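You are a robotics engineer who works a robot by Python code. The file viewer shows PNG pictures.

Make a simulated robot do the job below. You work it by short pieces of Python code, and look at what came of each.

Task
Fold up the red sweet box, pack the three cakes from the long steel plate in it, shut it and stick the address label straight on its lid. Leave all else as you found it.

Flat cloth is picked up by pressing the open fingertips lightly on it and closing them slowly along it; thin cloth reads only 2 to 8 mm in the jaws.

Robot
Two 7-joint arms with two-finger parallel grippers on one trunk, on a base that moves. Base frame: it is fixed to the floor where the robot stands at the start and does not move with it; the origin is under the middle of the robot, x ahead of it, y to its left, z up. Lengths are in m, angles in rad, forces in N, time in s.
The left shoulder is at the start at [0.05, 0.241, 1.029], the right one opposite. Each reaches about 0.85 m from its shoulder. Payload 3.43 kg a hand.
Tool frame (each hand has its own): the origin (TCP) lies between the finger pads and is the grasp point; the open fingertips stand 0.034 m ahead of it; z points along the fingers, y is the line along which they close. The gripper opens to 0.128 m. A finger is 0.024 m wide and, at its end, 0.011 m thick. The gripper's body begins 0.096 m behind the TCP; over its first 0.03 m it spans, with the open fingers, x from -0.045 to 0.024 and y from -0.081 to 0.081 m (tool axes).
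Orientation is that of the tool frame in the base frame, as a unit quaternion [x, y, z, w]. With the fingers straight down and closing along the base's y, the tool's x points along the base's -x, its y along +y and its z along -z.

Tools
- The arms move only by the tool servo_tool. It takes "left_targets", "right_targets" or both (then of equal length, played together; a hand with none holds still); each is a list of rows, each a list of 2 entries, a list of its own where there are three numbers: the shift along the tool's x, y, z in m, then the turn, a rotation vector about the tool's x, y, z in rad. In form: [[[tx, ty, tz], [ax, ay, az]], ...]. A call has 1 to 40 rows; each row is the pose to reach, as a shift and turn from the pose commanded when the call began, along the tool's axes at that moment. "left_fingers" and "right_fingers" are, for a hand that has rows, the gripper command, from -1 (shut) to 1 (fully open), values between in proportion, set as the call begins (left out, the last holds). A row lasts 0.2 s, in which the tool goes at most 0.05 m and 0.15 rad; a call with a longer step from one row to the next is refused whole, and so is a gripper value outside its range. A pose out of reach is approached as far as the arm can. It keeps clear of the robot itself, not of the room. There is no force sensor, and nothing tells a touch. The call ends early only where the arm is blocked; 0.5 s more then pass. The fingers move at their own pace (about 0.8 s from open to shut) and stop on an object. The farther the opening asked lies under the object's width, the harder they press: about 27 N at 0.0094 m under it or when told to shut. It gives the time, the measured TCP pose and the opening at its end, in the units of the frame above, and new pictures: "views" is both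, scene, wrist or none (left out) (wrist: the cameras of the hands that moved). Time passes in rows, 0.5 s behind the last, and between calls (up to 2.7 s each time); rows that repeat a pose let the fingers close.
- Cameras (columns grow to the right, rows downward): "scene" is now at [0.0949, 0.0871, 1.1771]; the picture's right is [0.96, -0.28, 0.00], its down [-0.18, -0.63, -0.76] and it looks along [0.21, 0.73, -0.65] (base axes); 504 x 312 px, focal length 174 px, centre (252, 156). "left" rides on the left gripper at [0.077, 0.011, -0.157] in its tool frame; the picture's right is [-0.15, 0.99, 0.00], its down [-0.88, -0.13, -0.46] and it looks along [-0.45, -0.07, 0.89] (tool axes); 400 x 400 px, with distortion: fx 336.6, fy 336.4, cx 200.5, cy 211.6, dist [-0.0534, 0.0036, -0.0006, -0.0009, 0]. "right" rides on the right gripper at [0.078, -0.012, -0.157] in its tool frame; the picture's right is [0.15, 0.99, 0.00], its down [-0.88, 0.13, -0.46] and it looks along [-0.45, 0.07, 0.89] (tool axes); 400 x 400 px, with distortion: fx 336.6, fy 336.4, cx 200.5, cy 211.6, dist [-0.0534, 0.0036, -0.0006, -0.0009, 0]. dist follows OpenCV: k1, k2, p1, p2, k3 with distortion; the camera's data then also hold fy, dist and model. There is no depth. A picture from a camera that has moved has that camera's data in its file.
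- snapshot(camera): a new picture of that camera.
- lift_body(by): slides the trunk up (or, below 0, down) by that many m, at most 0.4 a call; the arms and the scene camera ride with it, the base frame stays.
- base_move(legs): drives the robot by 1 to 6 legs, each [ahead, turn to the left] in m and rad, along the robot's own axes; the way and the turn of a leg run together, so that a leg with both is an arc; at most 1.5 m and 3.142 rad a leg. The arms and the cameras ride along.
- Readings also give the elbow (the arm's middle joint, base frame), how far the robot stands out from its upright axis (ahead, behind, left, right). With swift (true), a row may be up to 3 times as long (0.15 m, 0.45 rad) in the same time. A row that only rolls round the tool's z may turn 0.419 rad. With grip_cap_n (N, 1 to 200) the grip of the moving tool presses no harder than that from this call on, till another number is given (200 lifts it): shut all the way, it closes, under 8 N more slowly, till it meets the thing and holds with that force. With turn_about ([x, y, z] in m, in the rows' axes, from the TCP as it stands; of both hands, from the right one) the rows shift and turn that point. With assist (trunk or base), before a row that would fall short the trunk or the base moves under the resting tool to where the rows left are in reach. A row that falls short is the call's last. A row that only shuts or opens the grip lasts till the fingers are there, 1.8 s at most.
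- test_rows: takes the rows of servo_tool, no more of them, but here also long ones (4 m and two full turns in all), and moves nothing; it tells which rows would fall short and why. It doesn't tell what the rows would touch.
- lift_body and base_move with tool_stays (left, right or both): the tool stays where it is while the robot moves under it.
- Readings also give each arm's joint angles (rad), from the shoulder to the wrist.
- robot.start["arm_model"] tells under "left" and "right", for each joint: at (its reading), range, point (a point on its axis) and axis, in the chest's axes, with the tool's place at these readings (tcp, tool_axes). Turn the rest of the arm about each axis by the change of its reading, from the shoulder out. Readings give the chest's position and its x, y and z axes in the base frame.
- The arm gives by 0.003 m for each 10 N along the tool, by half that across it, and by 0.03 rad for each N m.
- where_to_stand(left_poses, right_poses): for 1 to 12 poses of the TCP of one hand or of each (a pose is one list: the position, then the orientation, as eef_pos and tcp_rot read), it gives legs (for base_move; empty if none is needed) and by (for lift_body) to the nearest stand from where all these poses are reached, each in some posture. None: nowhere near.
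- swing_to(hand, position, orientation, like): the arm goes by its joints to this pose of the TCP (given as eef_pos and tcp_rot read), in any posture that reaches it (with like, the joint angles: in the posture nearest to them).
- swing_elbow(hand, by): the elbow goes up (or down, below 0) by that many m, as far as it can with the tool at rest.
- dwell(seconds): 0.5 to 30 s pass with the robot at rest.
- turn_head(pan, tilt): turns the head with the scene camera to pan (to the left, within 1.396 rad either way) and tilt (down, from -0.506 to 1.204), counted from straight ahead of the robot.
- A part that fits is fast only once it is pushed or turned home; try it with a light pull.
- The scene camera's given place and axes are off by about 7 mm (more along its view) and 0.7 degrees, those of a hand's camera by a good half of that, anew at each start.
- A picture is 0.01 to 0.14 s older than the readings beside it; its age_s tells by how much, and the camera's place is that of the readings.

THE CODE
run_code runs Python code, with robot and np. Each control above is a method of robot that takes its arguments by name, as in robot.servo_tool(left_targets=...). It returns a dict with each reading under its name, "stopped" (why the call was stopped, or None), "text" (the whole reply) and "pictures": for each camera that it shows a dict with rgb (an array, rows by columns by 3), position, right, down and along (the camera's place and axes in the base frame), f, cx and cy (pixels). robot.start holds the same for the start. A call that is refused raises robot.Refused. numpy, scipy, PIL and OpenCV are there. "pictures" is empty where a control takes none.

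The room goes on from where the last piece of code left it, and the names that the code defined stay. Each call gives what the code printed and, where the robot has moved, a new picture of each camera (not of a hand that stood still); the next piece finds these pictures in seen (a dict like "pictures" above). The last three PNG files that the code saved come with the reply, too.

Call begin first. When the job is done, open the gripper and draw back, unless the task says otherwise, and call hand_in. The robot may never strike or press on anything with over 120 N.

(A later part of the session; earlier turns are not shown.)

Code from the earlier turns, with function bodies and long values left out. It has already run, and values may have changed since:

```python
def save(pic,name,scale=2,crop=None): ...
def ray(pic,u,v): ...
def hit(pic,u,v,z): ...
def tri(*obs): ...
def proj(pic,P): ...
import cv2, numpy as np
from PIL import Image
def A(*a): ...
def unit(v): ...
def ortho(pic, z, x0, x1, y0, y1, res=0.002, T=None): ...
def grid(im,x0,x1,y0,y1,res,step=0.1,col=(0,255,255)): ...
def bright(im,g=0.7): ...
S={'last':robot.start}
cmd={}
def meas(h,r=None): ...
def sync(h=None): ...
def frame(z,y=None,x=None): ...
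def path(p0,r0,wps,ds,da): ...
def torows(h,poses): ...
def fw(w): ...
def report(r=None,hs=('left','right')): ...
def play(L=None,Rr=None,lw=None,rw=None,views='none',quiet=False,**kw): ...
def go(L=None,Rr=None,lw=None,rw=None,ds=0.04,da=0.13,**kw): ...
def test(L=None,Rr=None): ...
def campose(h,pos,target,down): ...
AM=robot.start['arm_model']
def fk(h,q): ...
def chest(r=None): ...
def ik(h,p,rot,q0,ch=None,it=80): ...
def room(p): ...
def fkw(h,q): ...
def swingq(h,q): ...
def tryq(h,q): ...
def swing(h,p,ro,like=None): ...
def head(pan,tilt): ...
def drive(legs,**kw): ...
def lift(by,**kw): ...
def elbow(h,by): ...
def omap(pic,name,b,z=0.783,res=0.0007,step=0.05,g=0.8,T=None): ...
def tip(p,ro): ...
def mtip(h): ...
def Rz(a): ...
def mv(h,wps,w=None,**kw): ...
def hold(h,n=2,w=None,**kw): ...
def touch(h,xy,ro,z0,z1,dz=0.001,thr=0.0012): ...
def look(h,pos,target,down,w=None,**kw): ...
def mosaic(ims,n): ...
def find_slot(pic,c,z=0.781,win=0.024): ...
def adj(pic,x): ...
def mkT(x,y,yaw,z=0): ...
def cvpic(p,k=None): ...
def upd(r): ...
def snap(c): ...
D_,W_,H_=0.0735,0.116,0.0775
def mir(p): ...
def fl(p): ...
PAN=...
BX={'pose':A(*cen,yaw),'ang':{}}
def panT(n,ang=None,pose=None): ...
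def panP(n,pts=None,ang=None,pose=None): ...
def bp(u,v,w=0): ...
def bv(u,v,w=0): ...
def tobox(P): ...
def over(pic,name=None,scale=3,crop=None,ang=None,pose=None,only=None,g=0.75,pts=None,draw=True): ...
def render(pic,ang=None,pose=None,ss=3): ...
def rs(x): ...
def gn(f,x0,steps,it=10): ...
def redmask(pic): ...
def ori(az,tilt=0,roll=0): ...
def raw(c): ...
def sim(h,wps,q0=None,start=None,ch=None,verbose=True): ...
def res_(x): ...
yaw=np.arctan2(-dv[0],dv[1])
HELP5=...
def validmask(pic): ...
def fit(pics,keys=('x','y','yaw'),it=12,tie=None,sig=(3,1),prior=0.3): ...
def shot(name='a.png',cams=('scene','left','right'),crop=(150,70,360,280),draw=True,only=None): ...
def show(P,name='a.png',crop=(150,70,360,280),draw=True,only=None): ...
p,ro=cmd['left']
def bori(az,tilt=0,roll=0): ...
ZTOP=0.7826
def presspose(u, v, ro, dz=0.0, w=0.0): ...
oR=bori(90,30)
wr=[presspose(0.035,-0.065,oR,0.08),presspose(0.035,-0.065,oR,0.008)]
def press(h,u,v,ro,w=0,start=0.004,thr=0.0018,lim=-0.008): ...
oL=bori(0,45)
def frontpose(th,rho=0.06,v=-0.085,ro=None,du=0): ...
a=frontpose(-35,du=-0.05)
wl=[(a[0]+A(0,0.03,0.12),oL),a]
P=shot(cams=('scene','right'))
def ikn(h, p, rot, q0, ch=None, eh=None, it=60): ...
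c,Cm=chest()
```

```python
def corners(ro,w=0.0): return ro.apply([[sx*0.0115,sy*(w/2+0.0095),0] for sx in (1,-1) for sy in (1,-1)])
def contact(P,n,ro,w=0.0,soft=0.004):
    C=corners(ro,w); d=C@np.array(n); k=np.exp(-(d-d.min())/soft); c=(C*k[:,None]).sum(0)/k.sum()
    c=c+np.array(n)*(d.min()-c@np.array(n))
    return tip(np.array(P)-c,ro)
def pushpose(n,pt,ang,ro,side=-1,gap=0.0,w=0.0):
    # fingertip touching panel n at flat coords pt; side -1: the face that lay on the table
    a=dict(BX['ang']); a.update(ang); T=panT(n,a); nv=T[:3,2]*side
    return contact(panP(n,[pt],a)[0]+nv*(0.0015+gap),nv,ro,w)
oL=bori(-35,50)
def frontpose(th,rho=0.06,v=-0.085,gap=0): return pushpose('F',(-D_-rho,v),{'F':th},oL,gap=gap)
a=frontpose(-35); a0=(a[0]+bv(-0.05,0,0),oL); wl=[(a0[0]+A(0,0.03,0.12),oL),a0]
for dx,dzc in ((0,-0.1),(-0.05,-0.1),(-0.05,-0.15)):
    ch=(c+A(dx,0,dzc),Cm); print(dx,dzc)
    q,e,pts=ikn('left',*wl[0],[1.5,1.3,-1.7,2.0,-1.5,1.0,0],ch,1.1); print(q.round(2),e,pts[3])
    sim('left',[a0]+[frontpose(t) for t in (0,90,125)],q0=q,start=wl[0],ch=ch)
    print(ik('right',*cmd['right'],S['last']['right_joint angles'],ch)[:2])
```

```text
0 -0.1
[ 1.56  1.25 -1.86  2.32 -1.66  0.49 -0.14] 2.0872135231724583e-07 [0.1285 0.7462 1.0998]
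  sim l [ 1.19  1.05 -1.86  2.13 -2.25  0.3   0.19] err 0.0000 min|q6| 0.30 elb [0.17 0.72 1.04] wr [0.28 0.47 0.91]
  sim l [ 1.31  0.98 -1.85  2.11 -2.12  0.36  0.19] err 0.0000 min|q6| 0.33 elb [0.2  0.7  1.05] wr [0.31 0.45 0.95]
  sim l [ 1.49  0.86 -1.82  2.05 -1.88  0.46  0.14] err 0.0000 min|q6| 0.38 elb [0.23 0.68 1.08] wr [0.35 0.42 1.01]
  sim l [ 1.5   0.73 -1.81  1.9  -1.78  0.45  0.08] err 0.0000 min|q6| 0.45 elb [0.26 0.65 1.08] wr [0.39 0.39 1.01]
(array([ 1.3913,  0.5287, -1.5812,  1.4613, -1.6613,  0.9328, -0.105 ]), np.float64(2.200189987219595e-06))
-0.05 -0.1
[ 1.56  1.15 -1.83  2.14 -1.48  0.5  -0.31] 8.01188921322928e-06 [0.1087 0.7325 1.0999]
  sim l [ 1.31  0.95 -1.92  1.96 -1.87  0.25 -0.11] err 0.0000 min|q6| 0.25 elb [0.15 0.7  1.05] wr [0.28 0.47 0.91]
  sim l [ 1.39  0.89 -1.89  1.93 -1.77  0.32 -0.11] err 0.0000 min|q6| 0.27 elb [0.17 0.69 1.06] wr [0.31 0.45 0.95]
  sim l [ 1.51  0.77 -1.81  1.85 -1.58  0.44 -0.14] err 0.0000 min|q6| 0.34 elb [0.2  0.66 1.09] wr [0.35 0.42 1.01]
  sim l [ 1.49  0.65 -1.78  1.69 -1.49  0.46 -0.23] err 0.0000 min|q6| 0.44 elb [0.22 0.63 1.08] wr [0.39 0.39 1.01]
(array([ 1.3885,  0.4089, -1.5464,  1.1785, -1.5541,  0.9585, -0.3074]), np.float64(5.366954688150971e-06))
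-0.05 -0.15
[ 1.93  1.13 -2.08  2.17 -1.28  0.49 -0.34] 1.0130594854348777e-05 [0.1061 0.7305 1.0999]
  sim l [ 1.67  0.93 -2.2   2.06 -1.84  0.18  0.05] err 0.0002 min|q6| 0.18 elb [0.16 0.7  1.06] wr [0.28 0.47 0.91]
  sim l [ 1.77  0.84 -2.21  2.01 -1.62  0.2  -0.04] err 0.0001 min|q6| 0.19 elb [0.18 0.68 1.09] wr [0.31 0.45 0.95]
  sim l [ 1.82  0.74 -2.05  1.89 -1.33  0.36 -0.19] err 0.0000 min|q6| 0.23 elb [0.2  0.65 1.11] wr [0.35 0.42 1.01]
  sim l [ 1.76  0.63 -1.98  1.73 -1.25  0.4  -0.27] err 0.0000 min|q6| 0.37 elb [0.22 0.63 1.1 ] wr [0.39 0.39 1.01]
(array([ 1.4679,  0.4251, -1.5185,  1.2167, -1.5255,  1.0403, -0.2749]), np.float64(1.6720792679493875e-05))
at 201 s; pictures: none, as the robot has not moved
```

```python
mv('right',presspose(0.035,-0.065,oR,0.02),quiet=True)
mv('left',(A(0.40,0.38,0.95),oL))
lift(-0.13,tool_stays='both'); report(); sync()
press('right',0.035,-0.065,oR,start=0.0025,thr=0.0012)
sim('left',wl+[frontpose(t) for t in (-35,0,90,125)])
mv('left',wl,ds=0.03)
P=shot(cams=('scene','left'))
```

```text
L p [0.3995 0.382  0.9489] err mm [-0.5  2.  -1.1] rot err [-0.002 -0.006 -0.   ] w 0.0 elb [0.123, 0.748, 1.189] q [1.46, 1.28, -1.82, 2.1, -1.28, 0.48, -0.65]
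chest [-0.033   0.2145  1.0801] None
L p [0.3996 0.3817 0.9495] err mm [-0.4  1.7 -0.5] rot err [-0.001 -0.003 -0.001] w 0.0 elb [0.107, 0.752, 1.092] q [1.72, 1.32, -1.66, 2.16, -1.16, 0.78, -0.46]
R p [0.5435 0.1711 0.8409] err mm [-1.4  0.7  2.9] rot err [-0.002  0.001  0.003] w 0.0405 elb [0.295, -0.169, 1.058] q [1.48, 0.54, -1.55, 1.5, -1.6, 1.02, -0.09]
press right [(1.0, -1.5), (-0.5, -0.0), (-2.0, 1.4)]
  sim l [ 1.61  1.27 -1.81  2.33 -1.58  0.55 -0.16] err 0.0000 min|q6| 0.55 elb [0.12 0.75 1.08] wr [0.28 0.5  1.03]
  sim l [ 1.28  1.07 -1.87  2.18 -2.17  0.34  0.17] err 0.0000 min|q6| 0.34 elb [0.17 0.72 1.03] wr [0.28 0.47 0.91]
  sim l [ 1.33  0.92 -1.88  2.03 -2.05  0.33  0.14] err 0.0000 min|q6| 0.33 elb [0.21 0.69 1.03] wr [0.33 0.44 0.91]
  sim l [ 1.39  1.   -1.86  2.15 -2.04  0.4   0.16] err 0.0000 min|q6| 0.37 elb [0.19 0.71 1.04] wr [0.31 0.45 0.95]
  sim l [ 1.55  0.87 -1.8   2.06 -1.79  0.49  0.12] err 0.0000 min|q6| 0.42 elb [0.23 0.68 1.07] wr [0.35 0.42 1.01]
  sim l [ 1.55  0.74 -1.79  1.92 -1.71  0.49  0.06] err 0.0000 min|q6| 0.49 elb [0.25 0.65 1.07] wr [0.39 0.39 1.01]
L p [0.3577 0.3019 0.7583] err mm [-1.3 -1.8 -1.5] rot err [-0.003  0.002 -0.001] w 0.0 elb [0.169, 0.72, 1.021] q [1.28, 1.08, -1.87, 2.19, -2.16, 0.35, 0.17]
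at 210 s; pictures: scene, left, a.png
```

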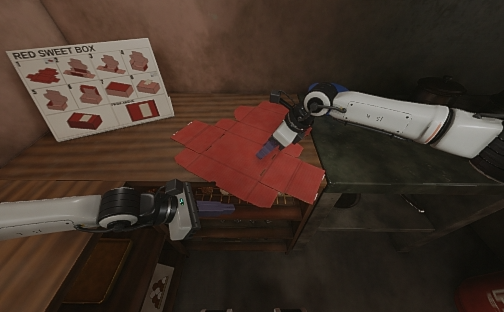

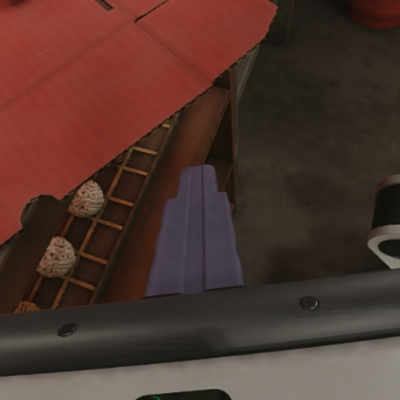

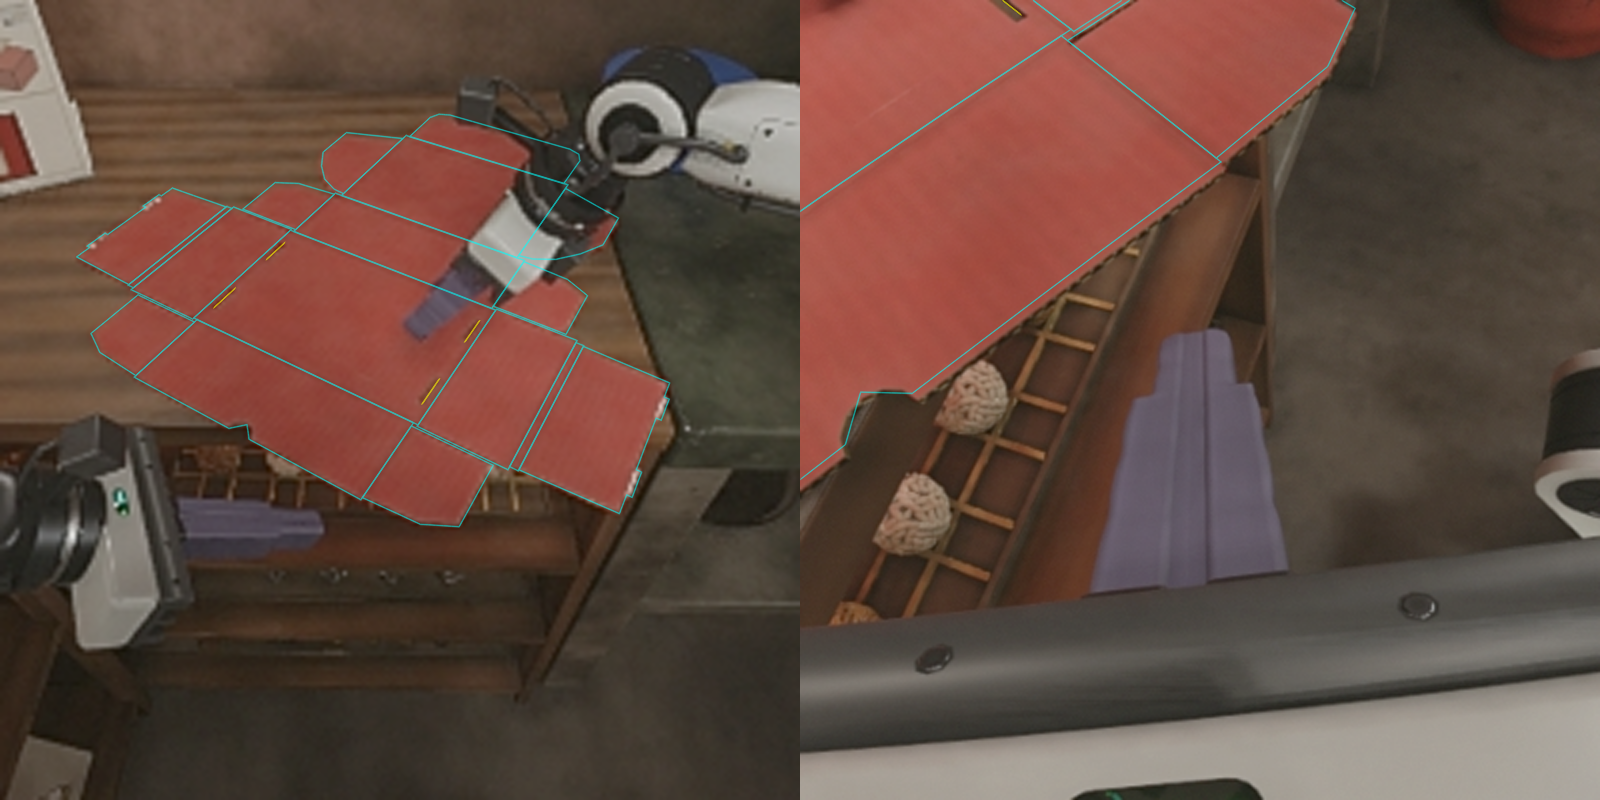

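```python
wps=[frontpose(-23,0.064)]+[frontpose(t,0.062) for t in (-10,0,10,20,30,40,50)]
mv('left',wps,ds=0.008); report(hs=['right'])
BX['ang']['F']=50
P=shot()
```

```text
L p [0.3932 0.2711 0.8397] err mm [-0.3 -0.6 -1.1] rot err [0.001 0.007 0.001] w 0.0 elb [0.203, 0.705, 1.062] q [1.49, 0.97, -1.81, 2.18, -1.91, 0.49, 0.17]
R p [0.5452 0.1699 0.8206] err mm [ 0.3 -0.5  4.6] rot err [ 0.005 -0.002 -0.004] w 0.0404 elb [0.298, -0.167, 1.045] q [1.44, 0.54, -1.56, 1.48, -1.63, 0.98, -0.09]
at 214 s; pictures: scene, left, a.png, w_a.png
```

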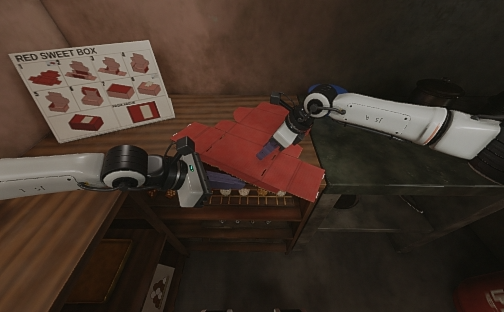

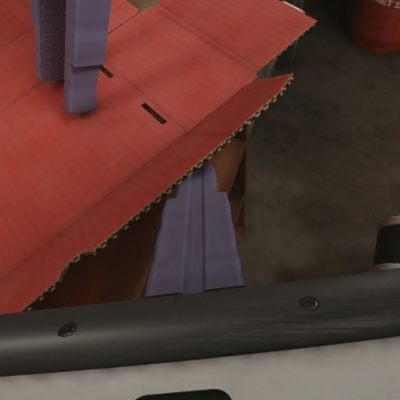

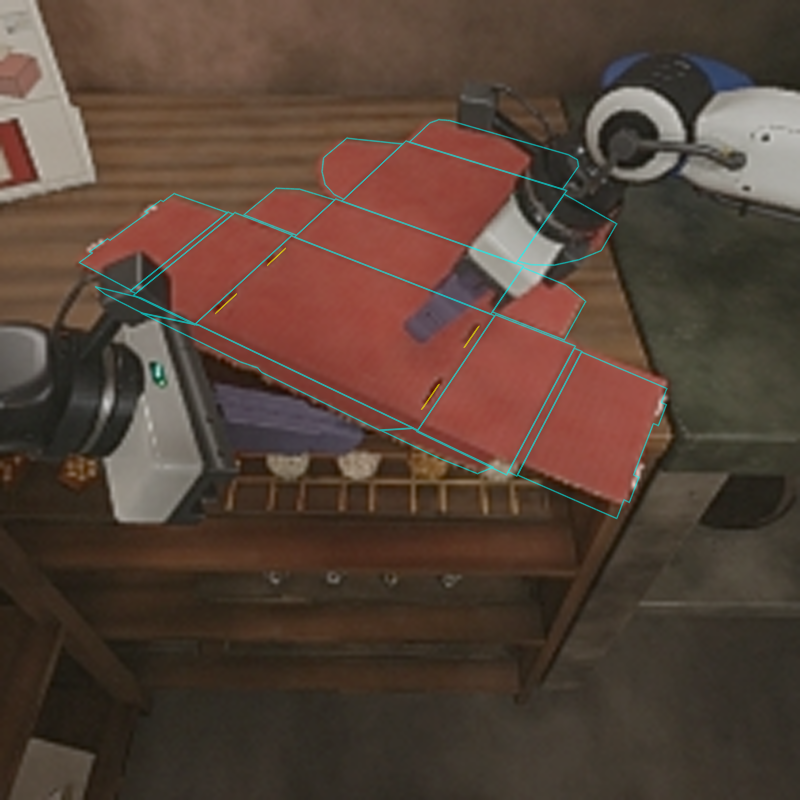

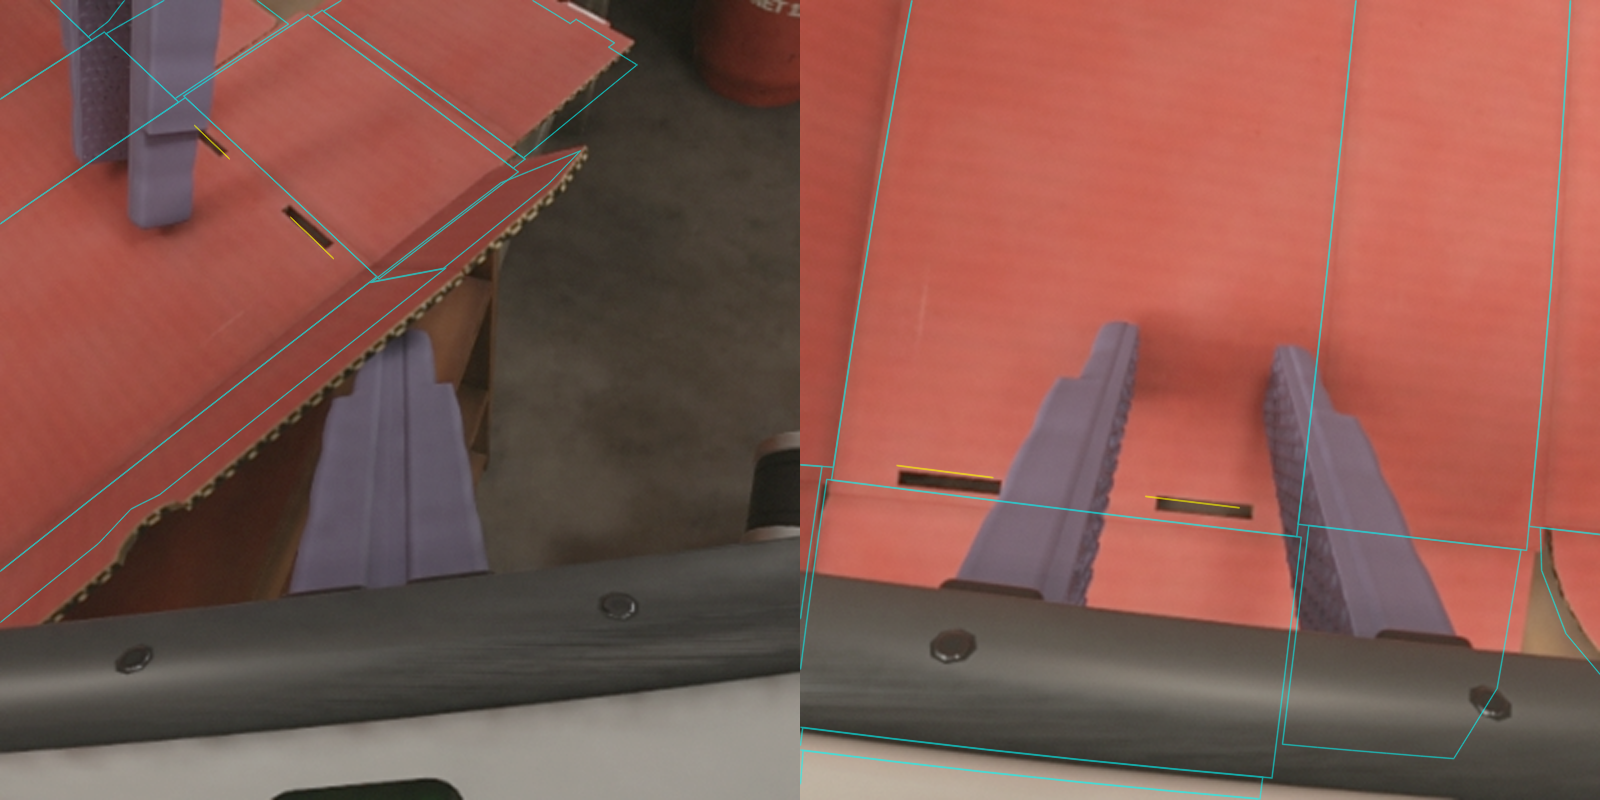

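```python
mv('left',[frontpose(t,0.064) for t in (60,70,80,90,100,108)],ds=0.008); report(hs=['right'])
BX['ang']['F']=105
P=shot('a.png',cams=('scene','left'))
mv('left',[frontpose(t,0.064) for t in (90,70,50,40)],ds=0.012); report(hs=['right'])
BX['ang']['F']=70
P={c:snap(c) for c in ('scene','left','right')}
fit([P['scene'],P['left']],('x','y','yaw','F'))
show(P,'b.png')
```

```text
L p [0.4413 0.2384 0.8589] err mm [-2.8 -0.9 -1. ] rot err [ 0.005  0.008 -0.003] w 0.0 elb [0.244, 0.669, 1.069] q [1.53, 0.81, -1.75, 2.0, -1.75, 0.52, 0.09]
R p [0.5446 0.1692 0.8197] err mm [-0.3 -1.2  3.7] rot err [ 0.005 -0.001 -0.005] w 0.0397 elb [0.297, -0.168, 1.046] q [1.44, 0.54, -1.56, 1.48, -1.63, 0.98, -0.09]
L p [0.3864 0.2751 0.8336] err mm [-0.  -1.3 -0.4] rot err [-0.001  0.003 -0.001] w 0.0 elb [0.194, 0.707, 1.057] q [1.44, 1.0, -1.79, 2.2, -1.96, 0.48, 0.17]
R p [0.5459 0.1697 0.8191] err mm [ 1.  -0.7  3.1] rot err [ 0.006 -0.005 -0.006] w 0.04 elb [0.296, -0.165, 1.046] q [1.43, 0.54, -1.57, 1.48, -1.64, 0.97, -0.09]
fit [ 0.5565  0.2607 -0.5024] {'F': 70.0} res 1995.9
at 219 s; pictures: scene, left, a.png, b.png, w_b.png
```

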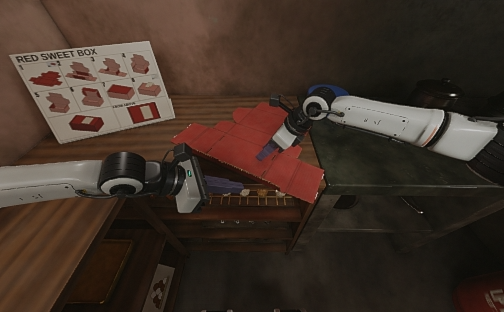

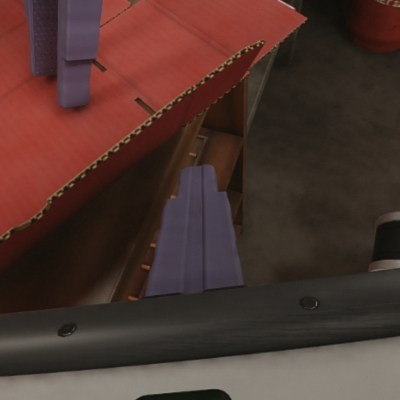

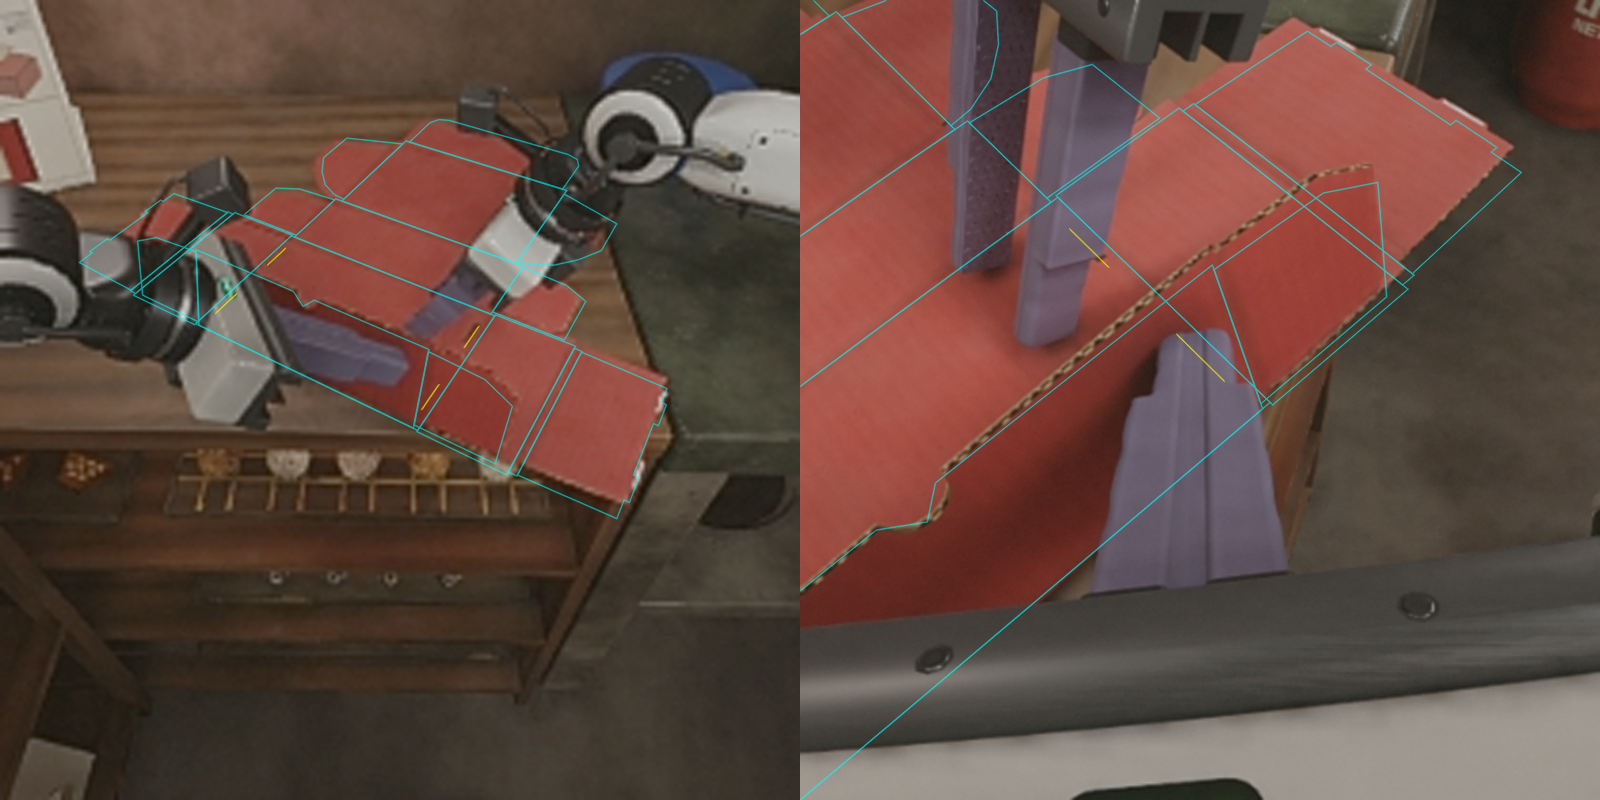

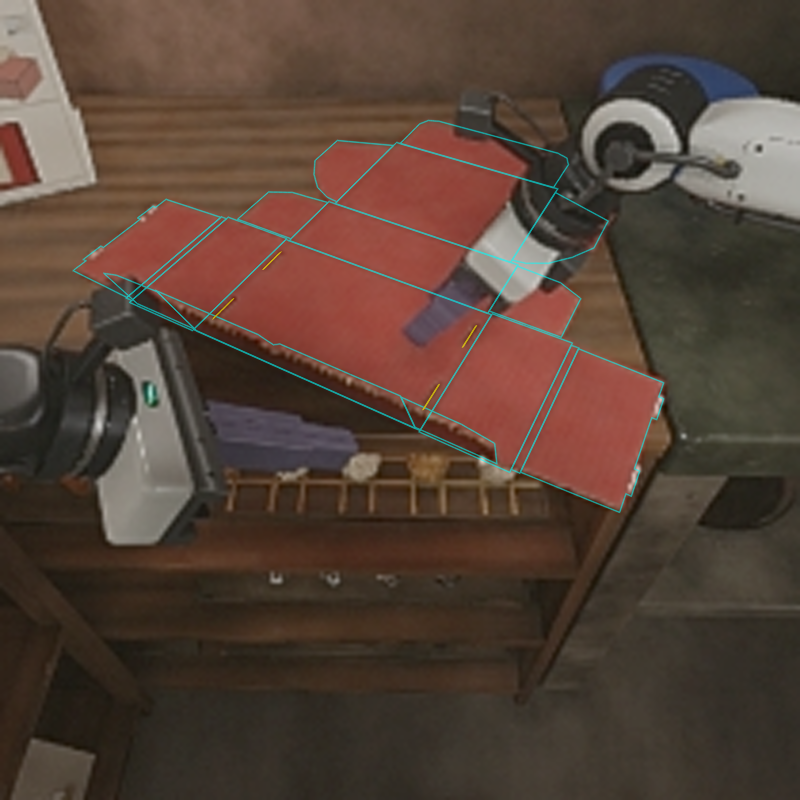

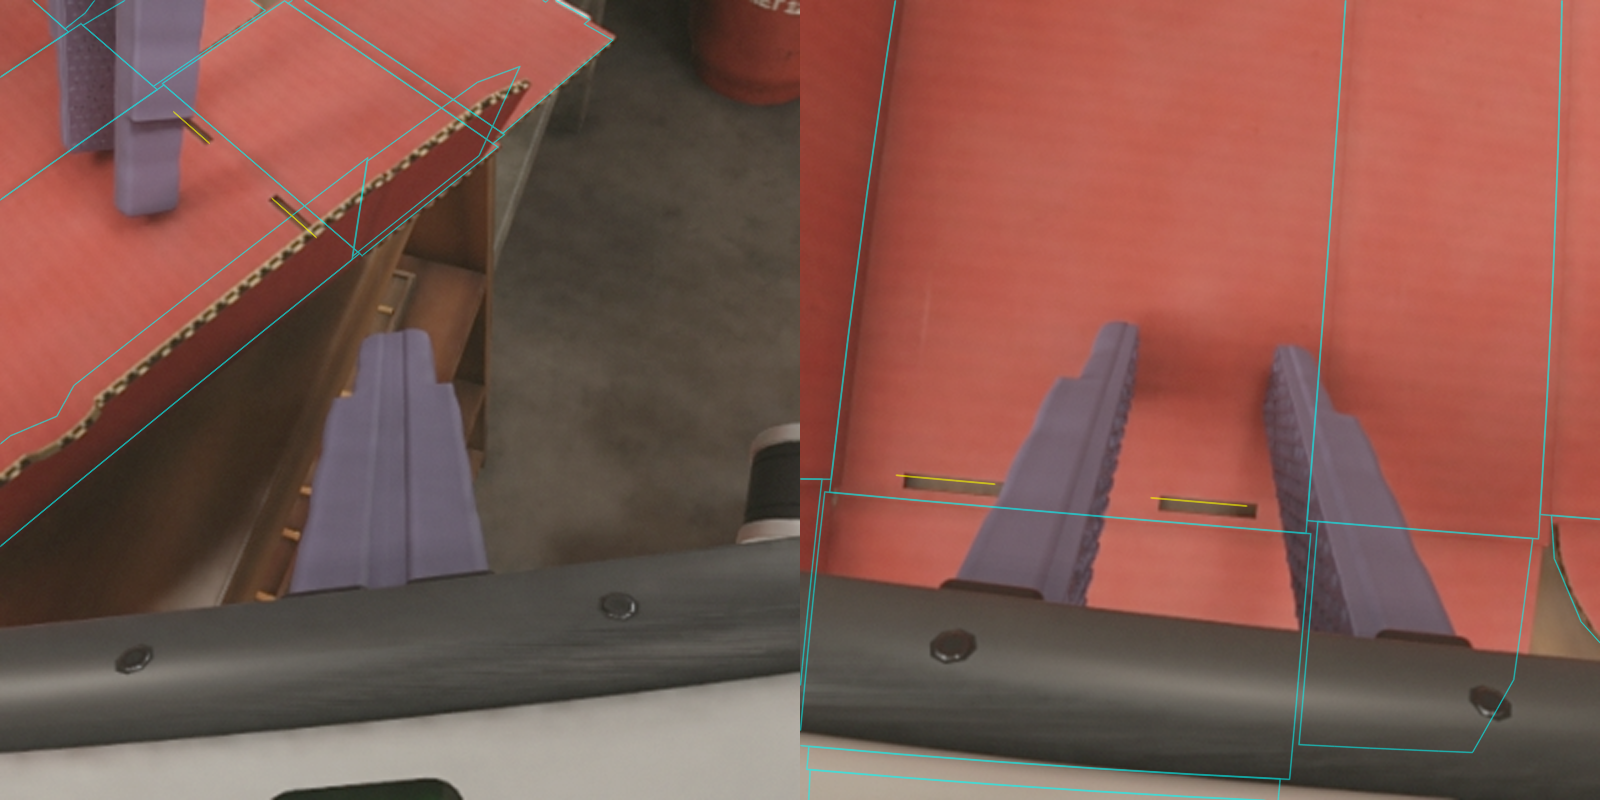

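```python
def edgefit(n,pics,rng=(30,150),edges=None,setit=True):
    poly=np.array(PAN[n][3]); pt=np.array(PAN[n][1]); ax=np.array(PAN[n][2],float); d=np.abs((poly-pt)@A(-ax[1],ax[0]))
    E=[np.linspace(poly[i],poly[(i+1)%len(poly)],max(2,int(np.linalg.norm(poly[i]-poly[(i+1)%len(poly)])/0.002))) for i in range(len(poly)) if min(d[i],d[(i+1)%len(poly)])>0.7*d.max()]
    E=np.vstack(E); out=[]
    for p in pics:
        im=p['rgb'].astype(np.float32); t=np.clip(im[...,1]-0.5*(im[...,0]*0.5+im[...,2])-0.0,-20,30)
        t=cv2.GaussianBlur(t,(0,0),0.9)-cv2.GaussianBlur(t,(0,0),3); sc=[]
        angs=np.arange(rng[0],rng[1],0.5)
        for a in angs:
            uv=proj(p,panP(n,E,{**BX['ang'],n:a})); v=cv2.remap(t,uv[None,:,0].astype(np.float32),uv[None,:,1].astype(np.float32),cv2.INTER_LINEAR); sc.append(v.mean())
        out.append((float(angs[np.argmax(sc)]),round(float(max(sc)),2)))
    print(n,out)
    if setit: BX['ang'][n]=max(out,key=lambda o:o[1])[0]
    return out
edgefit('F',[P['left'],P['scene']])
mv('left',[frontpose(t,0.064) for t in (60,80,100,110,120,130,134)],ds=0.01); report(hs=['right'])
P1={c:snap(c) for c in ('scene','left')}; edgefit('F',[P1['left'],P1['scene']]); show(P1,'a.png')
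mv('left',[frontpose(t,0.064) for t in (110,90,70,60)],ds=0.012)
P={c:snap(c) for c in ('scene','left')}; edgefit('F',[P['left'],P['scene']])
upd(robot.dwell(seconds=20))
P={c:snap(c) for c in ('scene','left')}; edgefit('F',[P['left'],P['scene']]); show(P,'b.png')
```

```text
F [(65.0, 4.4), (67.5, 3.68)]
L p [0.4699 0.2195 0.8557] err mm [-2.   0.3 -0.2] rot err [0.003 0.008 0.001] w 0.0 elb [0.26, 0.645, 1.063] q [1.52, 0.71, -1.75, 1.87, -1.68, 0.52, 0.02]
R p [0.5459 0.1692 0.8191] err mm [ 1.  -1.2  3.1] rot err [ 0.005 -0.003 -0.007] w 0.0399 elb [0.296, -0.167, 1.047] q [1.44, 0.54, -1.56, 1.48, -1.64, 0.98, -0.09]
F [(133.0, 1.64), (47.0, 1.25)]
L p [0.3989 0.2631 0.8496] err mm [-1.3 -2.   0.4] rot err [ 0.001  0.003 -0.   ] w 0.0 elb [0.208, 0.701, 1.063] q [1.52, 0.95, -1.79, 2.17, -1.87, 0.51, 0.17]
F [(87.5, 3.86), (87.5, 3.91)]
F [(86.0, 3.83), (87.5, 3.82)]
at 245 s; pictures: scene, left, a.png, b.png
```

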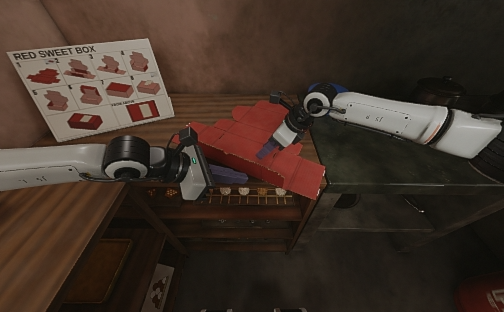

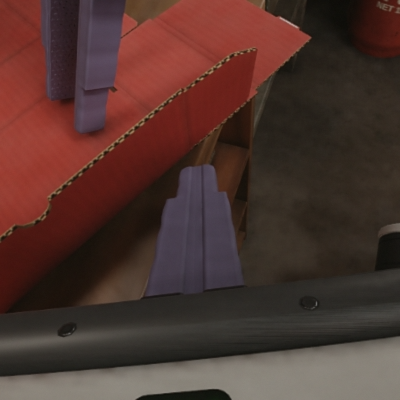

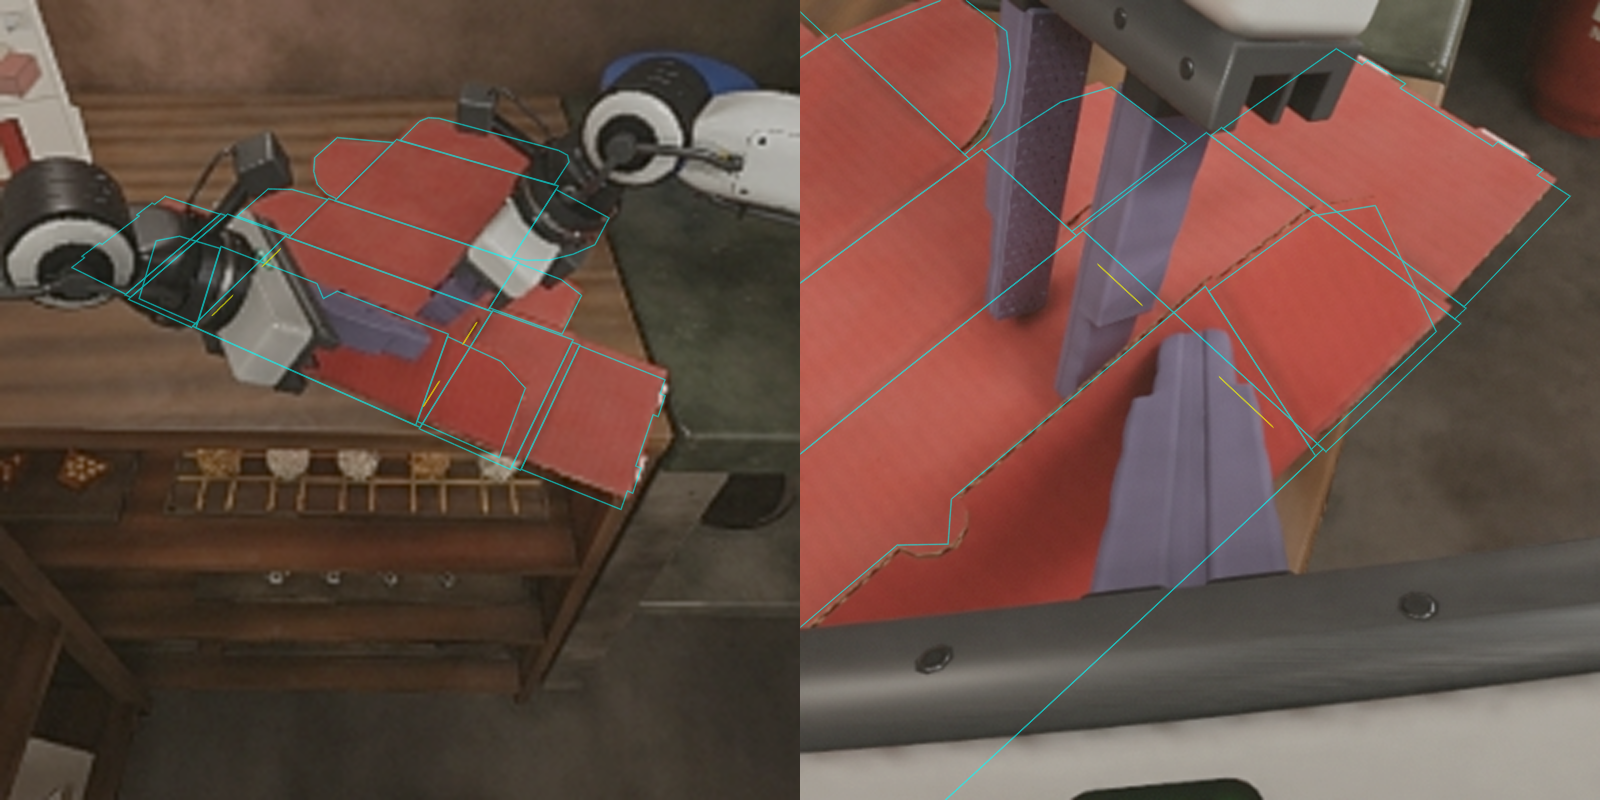

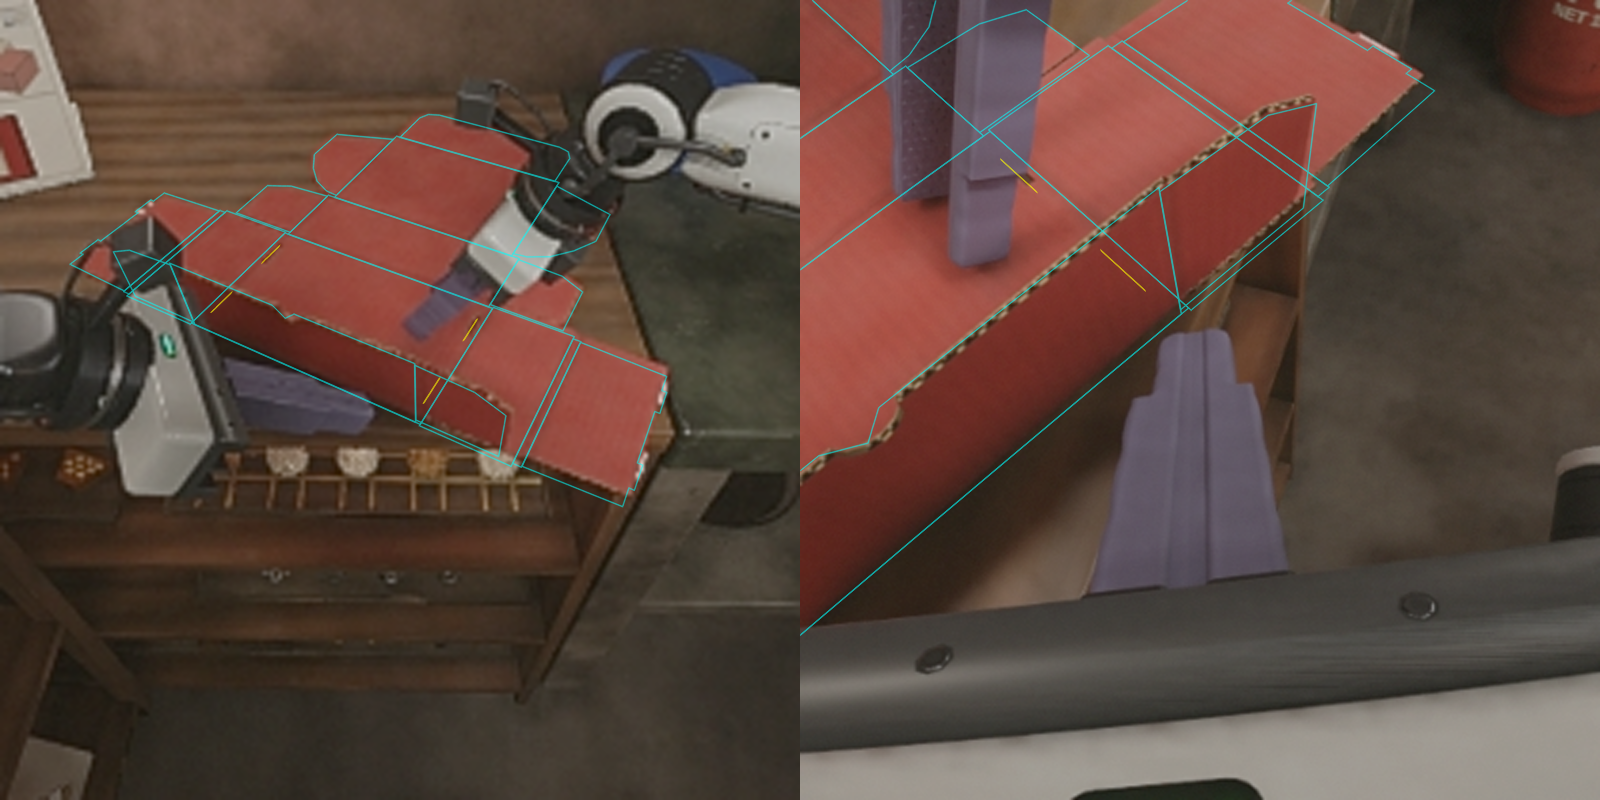

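```python
p,ro=cmd['right']; mv('right',(p+A(0,0,0.03),ro),quiet=True)
p,ro=cmd['left']
go(L=[(p+A(-0.0,0.04,0.08),ro),tip([0.45,0.48,0.95],ori(-80,35))],Rr=tip([0.52,0.05,0.95],ori(70,35)),lw=0.1,rw=0.1)
hold('left',1,quiet=True)
P={c:snap(c) for c in ('scene','left','right')}
fit(list(P.values()),('x','y','yaw')); edgefit('F',list(P.values())); show(P)
```

```text
L p [0.4479 0.4988 0.9764] err mm [ 1.3 -0.4 -1.5] rot err [-0.002 -0.001 -0.002] w 0.0994 elb [0.15, 0.74, 1.107] q [1.74, 1.18, -1.51, 1.6, -1.0, 1.43, -0.96]
R p [0.5122 0.0316 0.9725] err mm [-1.1 -0.1 -5.4] rot err [ 0.007 -0.    -0.002] w 0.1005 elb [0.227, -0.26, 1.091] q [1.58, 0.92, -1.32, 1.57, -1.24, 1.31, -0.56]
fit [ 0.559   0.2566 -0.4823] {'F': 86.0} res 1211.8
F [(84.5, 4.45), (83.5, 6.04), (83.0, 2.79)]
at 248 s; pictures: scene, right, left, a.png, w_a.png
```

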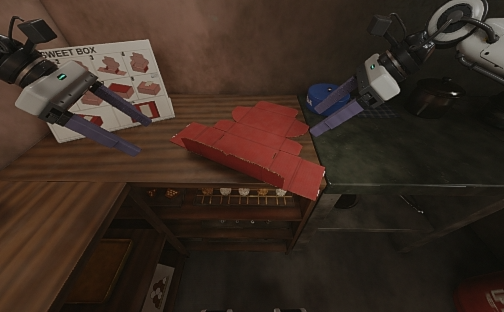

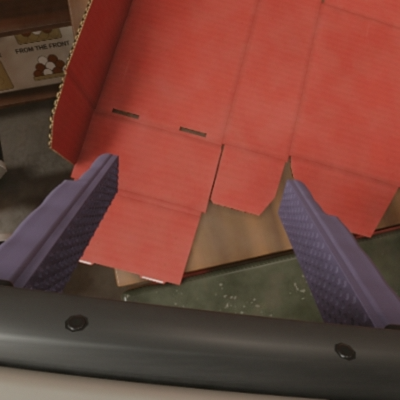

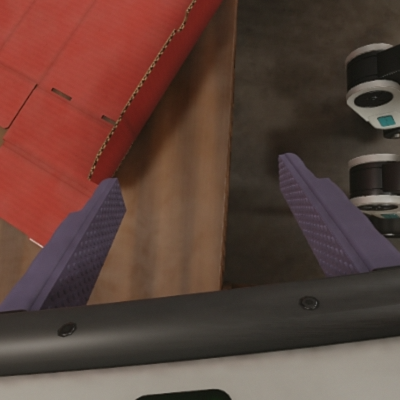

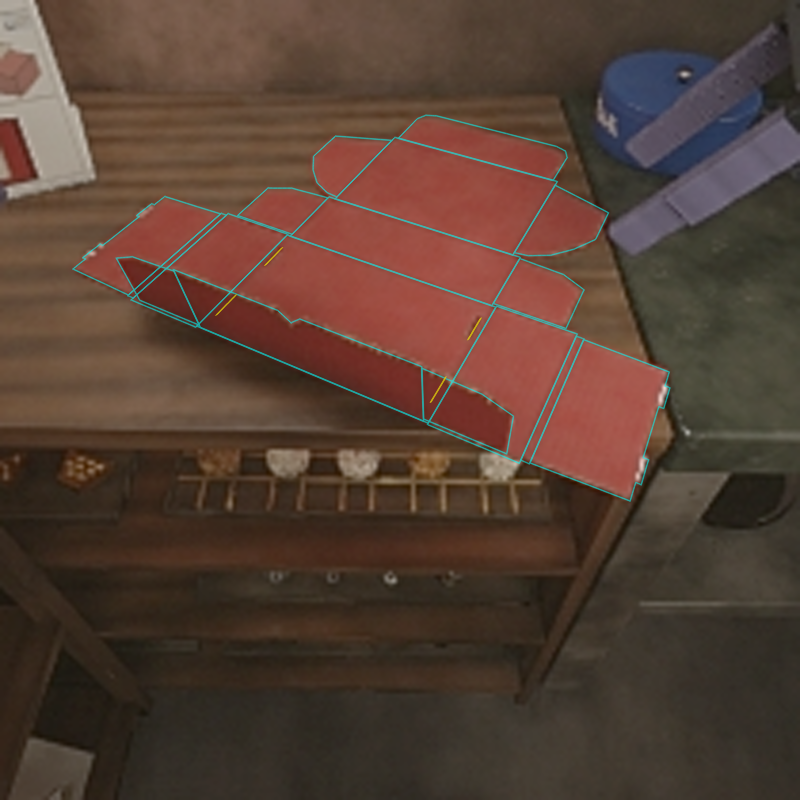

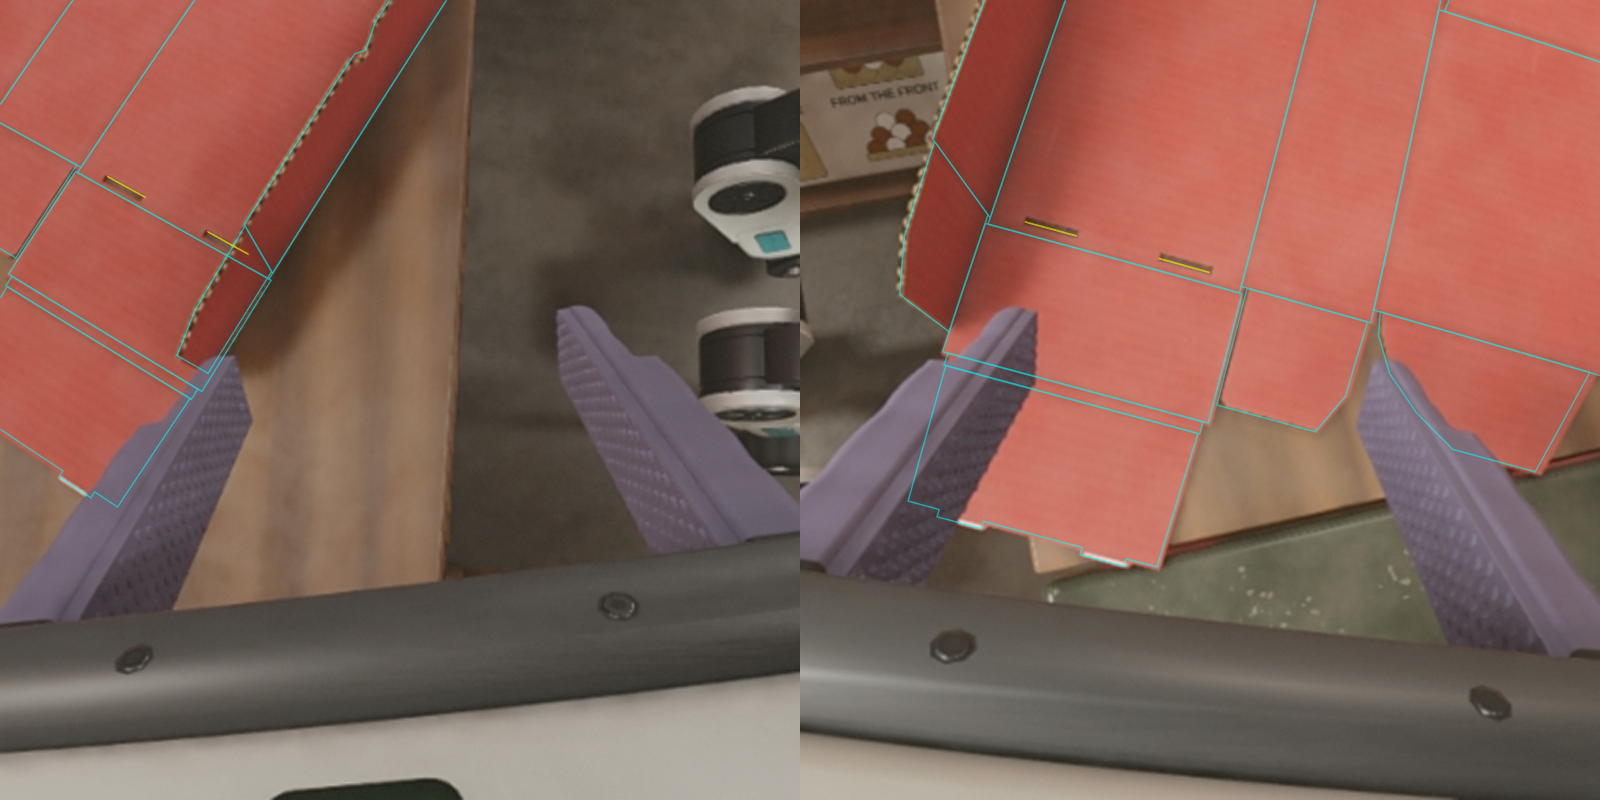

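```python
BX['ang']['F']=84
drive([[0.07,0]])
def wallgrip(v,h,sgn=-1):
    T=panT('F'); up=-T[:3,0]; ro=frame(-up,x=sgn*T[:3,1]); return tip(panP('F',[(-D_-h,v)])[0],ro)
g0=wallgrip(0.0,0.11); g1=wallgrip(0.0,0.02)
sim('left',[g0,g1])
mv('right',tip([0.55,-0.08,0.95],ori(80,45)),w=0,quiet=True)
mv('left',[g0],w=0.05); mv('left',g1,ds=0.02)
r=hold('left',1,w=0,grip_cap_n=20); hold('left',2)
P=shot(cams=('scene','left'))
```

```text
base [0.037  0.2151 0.006 ] None
  sim l [ 1.85  0.5  -1.65  1.81 -1.4   1.5  -0.76] err 0.0000 min|q6| 1.42 elb [0.36 0.59 1.16] wr [0.46 0.31 1.16]
  sim l [ 1.7   0.48 -1.76  1.8  -1.57  1.35 -0.74] err 0.0000 min|q6| 1.35 elb [0.37 0.59 1.11] wr [0.47 0.3  1.07]
L p [0.4809 0.2986 0.926 ] err mm [0.4 0.8 1. ] rot err [ 0.001  0.001 -0.002] w 0.0504 elb [0.358, 0.592, 1.155] q [1.84, 0.51, -1.64, 1.81, -1.4, 1.51, -0.77]
L p [0.489  0.2952 0.837 ] err mm [0.2 1.9 1.5] rot err [-0.001  0.    -0.005] w 0.0504 elb [0.366, 0.583, 1.112] q [1.7, 0.48, -1.75, 1.8, -1.57, 1.36, -0.75]
L p [0.4886 0.2953 0.8371] err mm [-0.2  2.   1.6] rot err [-0.002 -0.002 -0.002] w 0.0027 elb [0.365, 0.587, 1.109] q [1.7, 0.48, -1.75, 1.81, -1.57, 1.35, -0.74]
L p [0.4886 0.2953 0.8371] err mm [-0.2  2.   1.6] rot err [-0.002 -0.002 -0.002] w 0.0027 elb [0.365, 0.587, 1.109] q [1.7, 0.48, -1.75, 1.81, -1.57, 1.35, -0.74]
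at 258 s; pictures: scene, right, left, a.png
```

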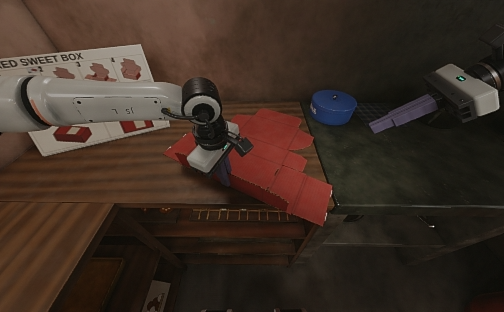

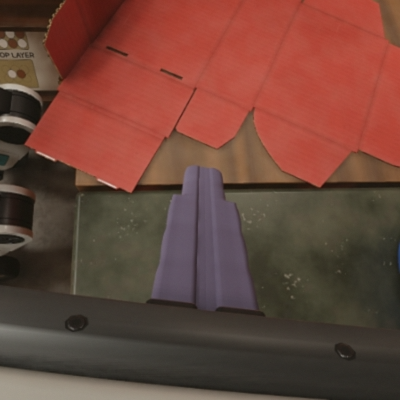

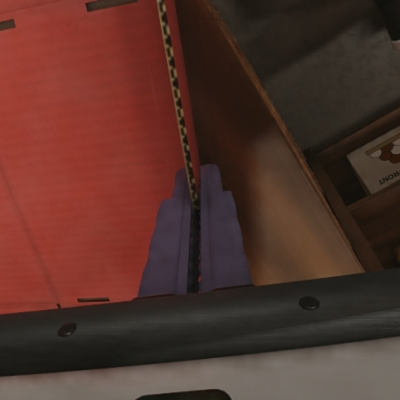

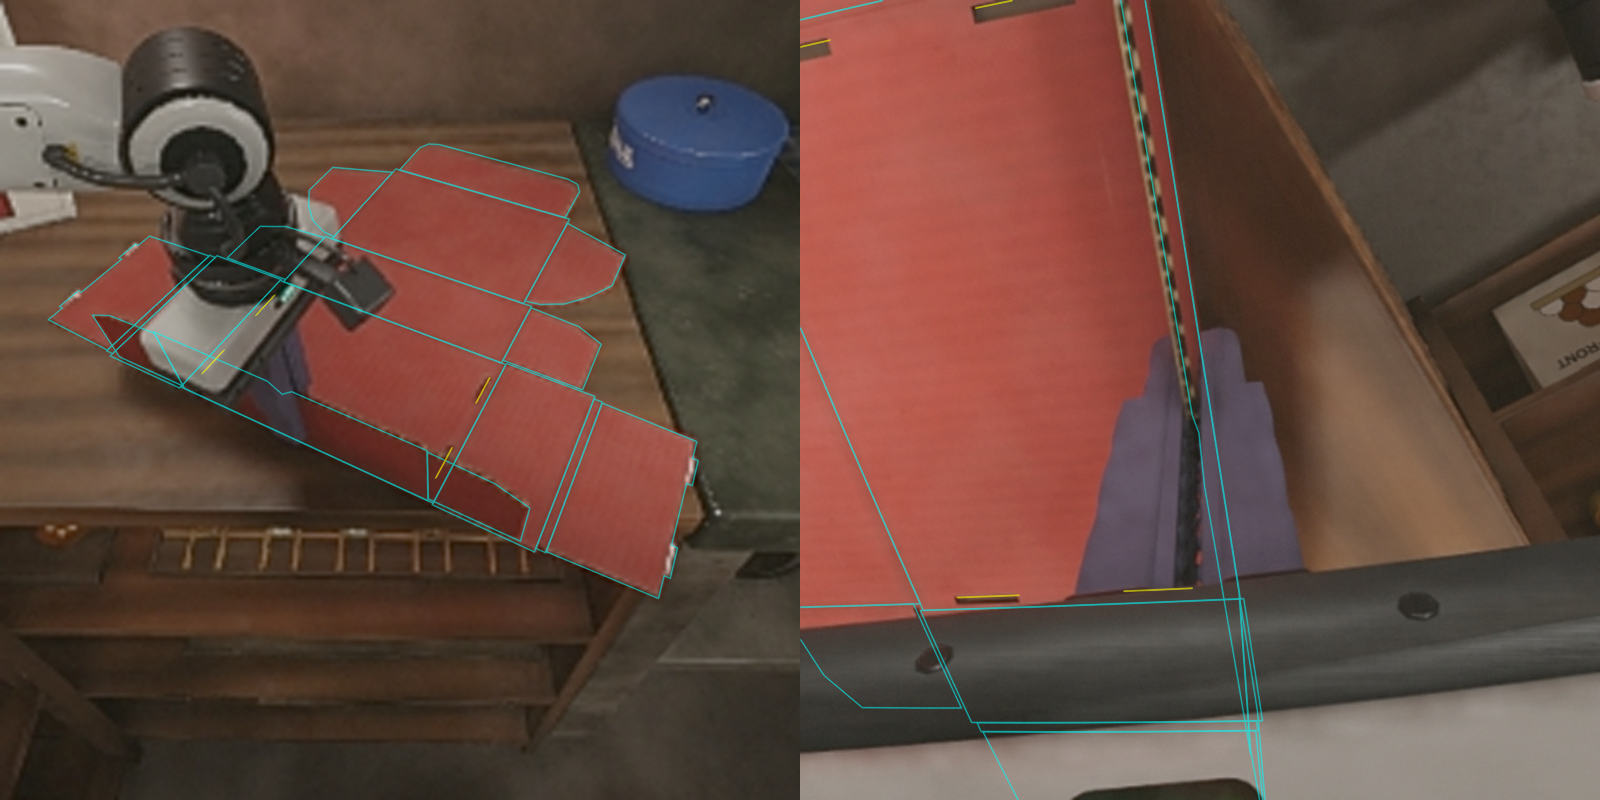

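```python
def carry(h,newpose,dz=0.0,n=10):
    p0,r0=cmd[h]; a=BX['pose']; out=[]
    for i in range(1,n+1):
        b=a+(np.array(newpose)-a)*i/n; dR=Rz(b[2]-a[2])
        out.append((A(b[0],b[1],0)+dR.apply(p0-A(a[0],a[1],0))+A(0,0,dz*(i<n)),dR*r0))
    return out
new=A(0.478,0.26,0.0)
r=mv('left',carry('left',new,0.002,14),ds=0.01,da=0.05); BX['pose']=new
P={c:snap(c) for c in ('scene','right')}
fit(list(P.values()),('x','y','yaw')); show(P)
```

```text
L p [0.3977 0.2624 0.8359] err mm [-1.2  2.4  0.4] rot err [-0.    -0.004 -0.002] w 0.0027 elb [0.376, 0.557, 1.123] q [1.74, 0.38, -1.76, 2.07, -1.6, 1.4, 0.1]
fit [ 0.4778  0.2621 -0.0079] {'F': 84.0} res 421.3
at 261 s; pictures: scene, left, a.png
```

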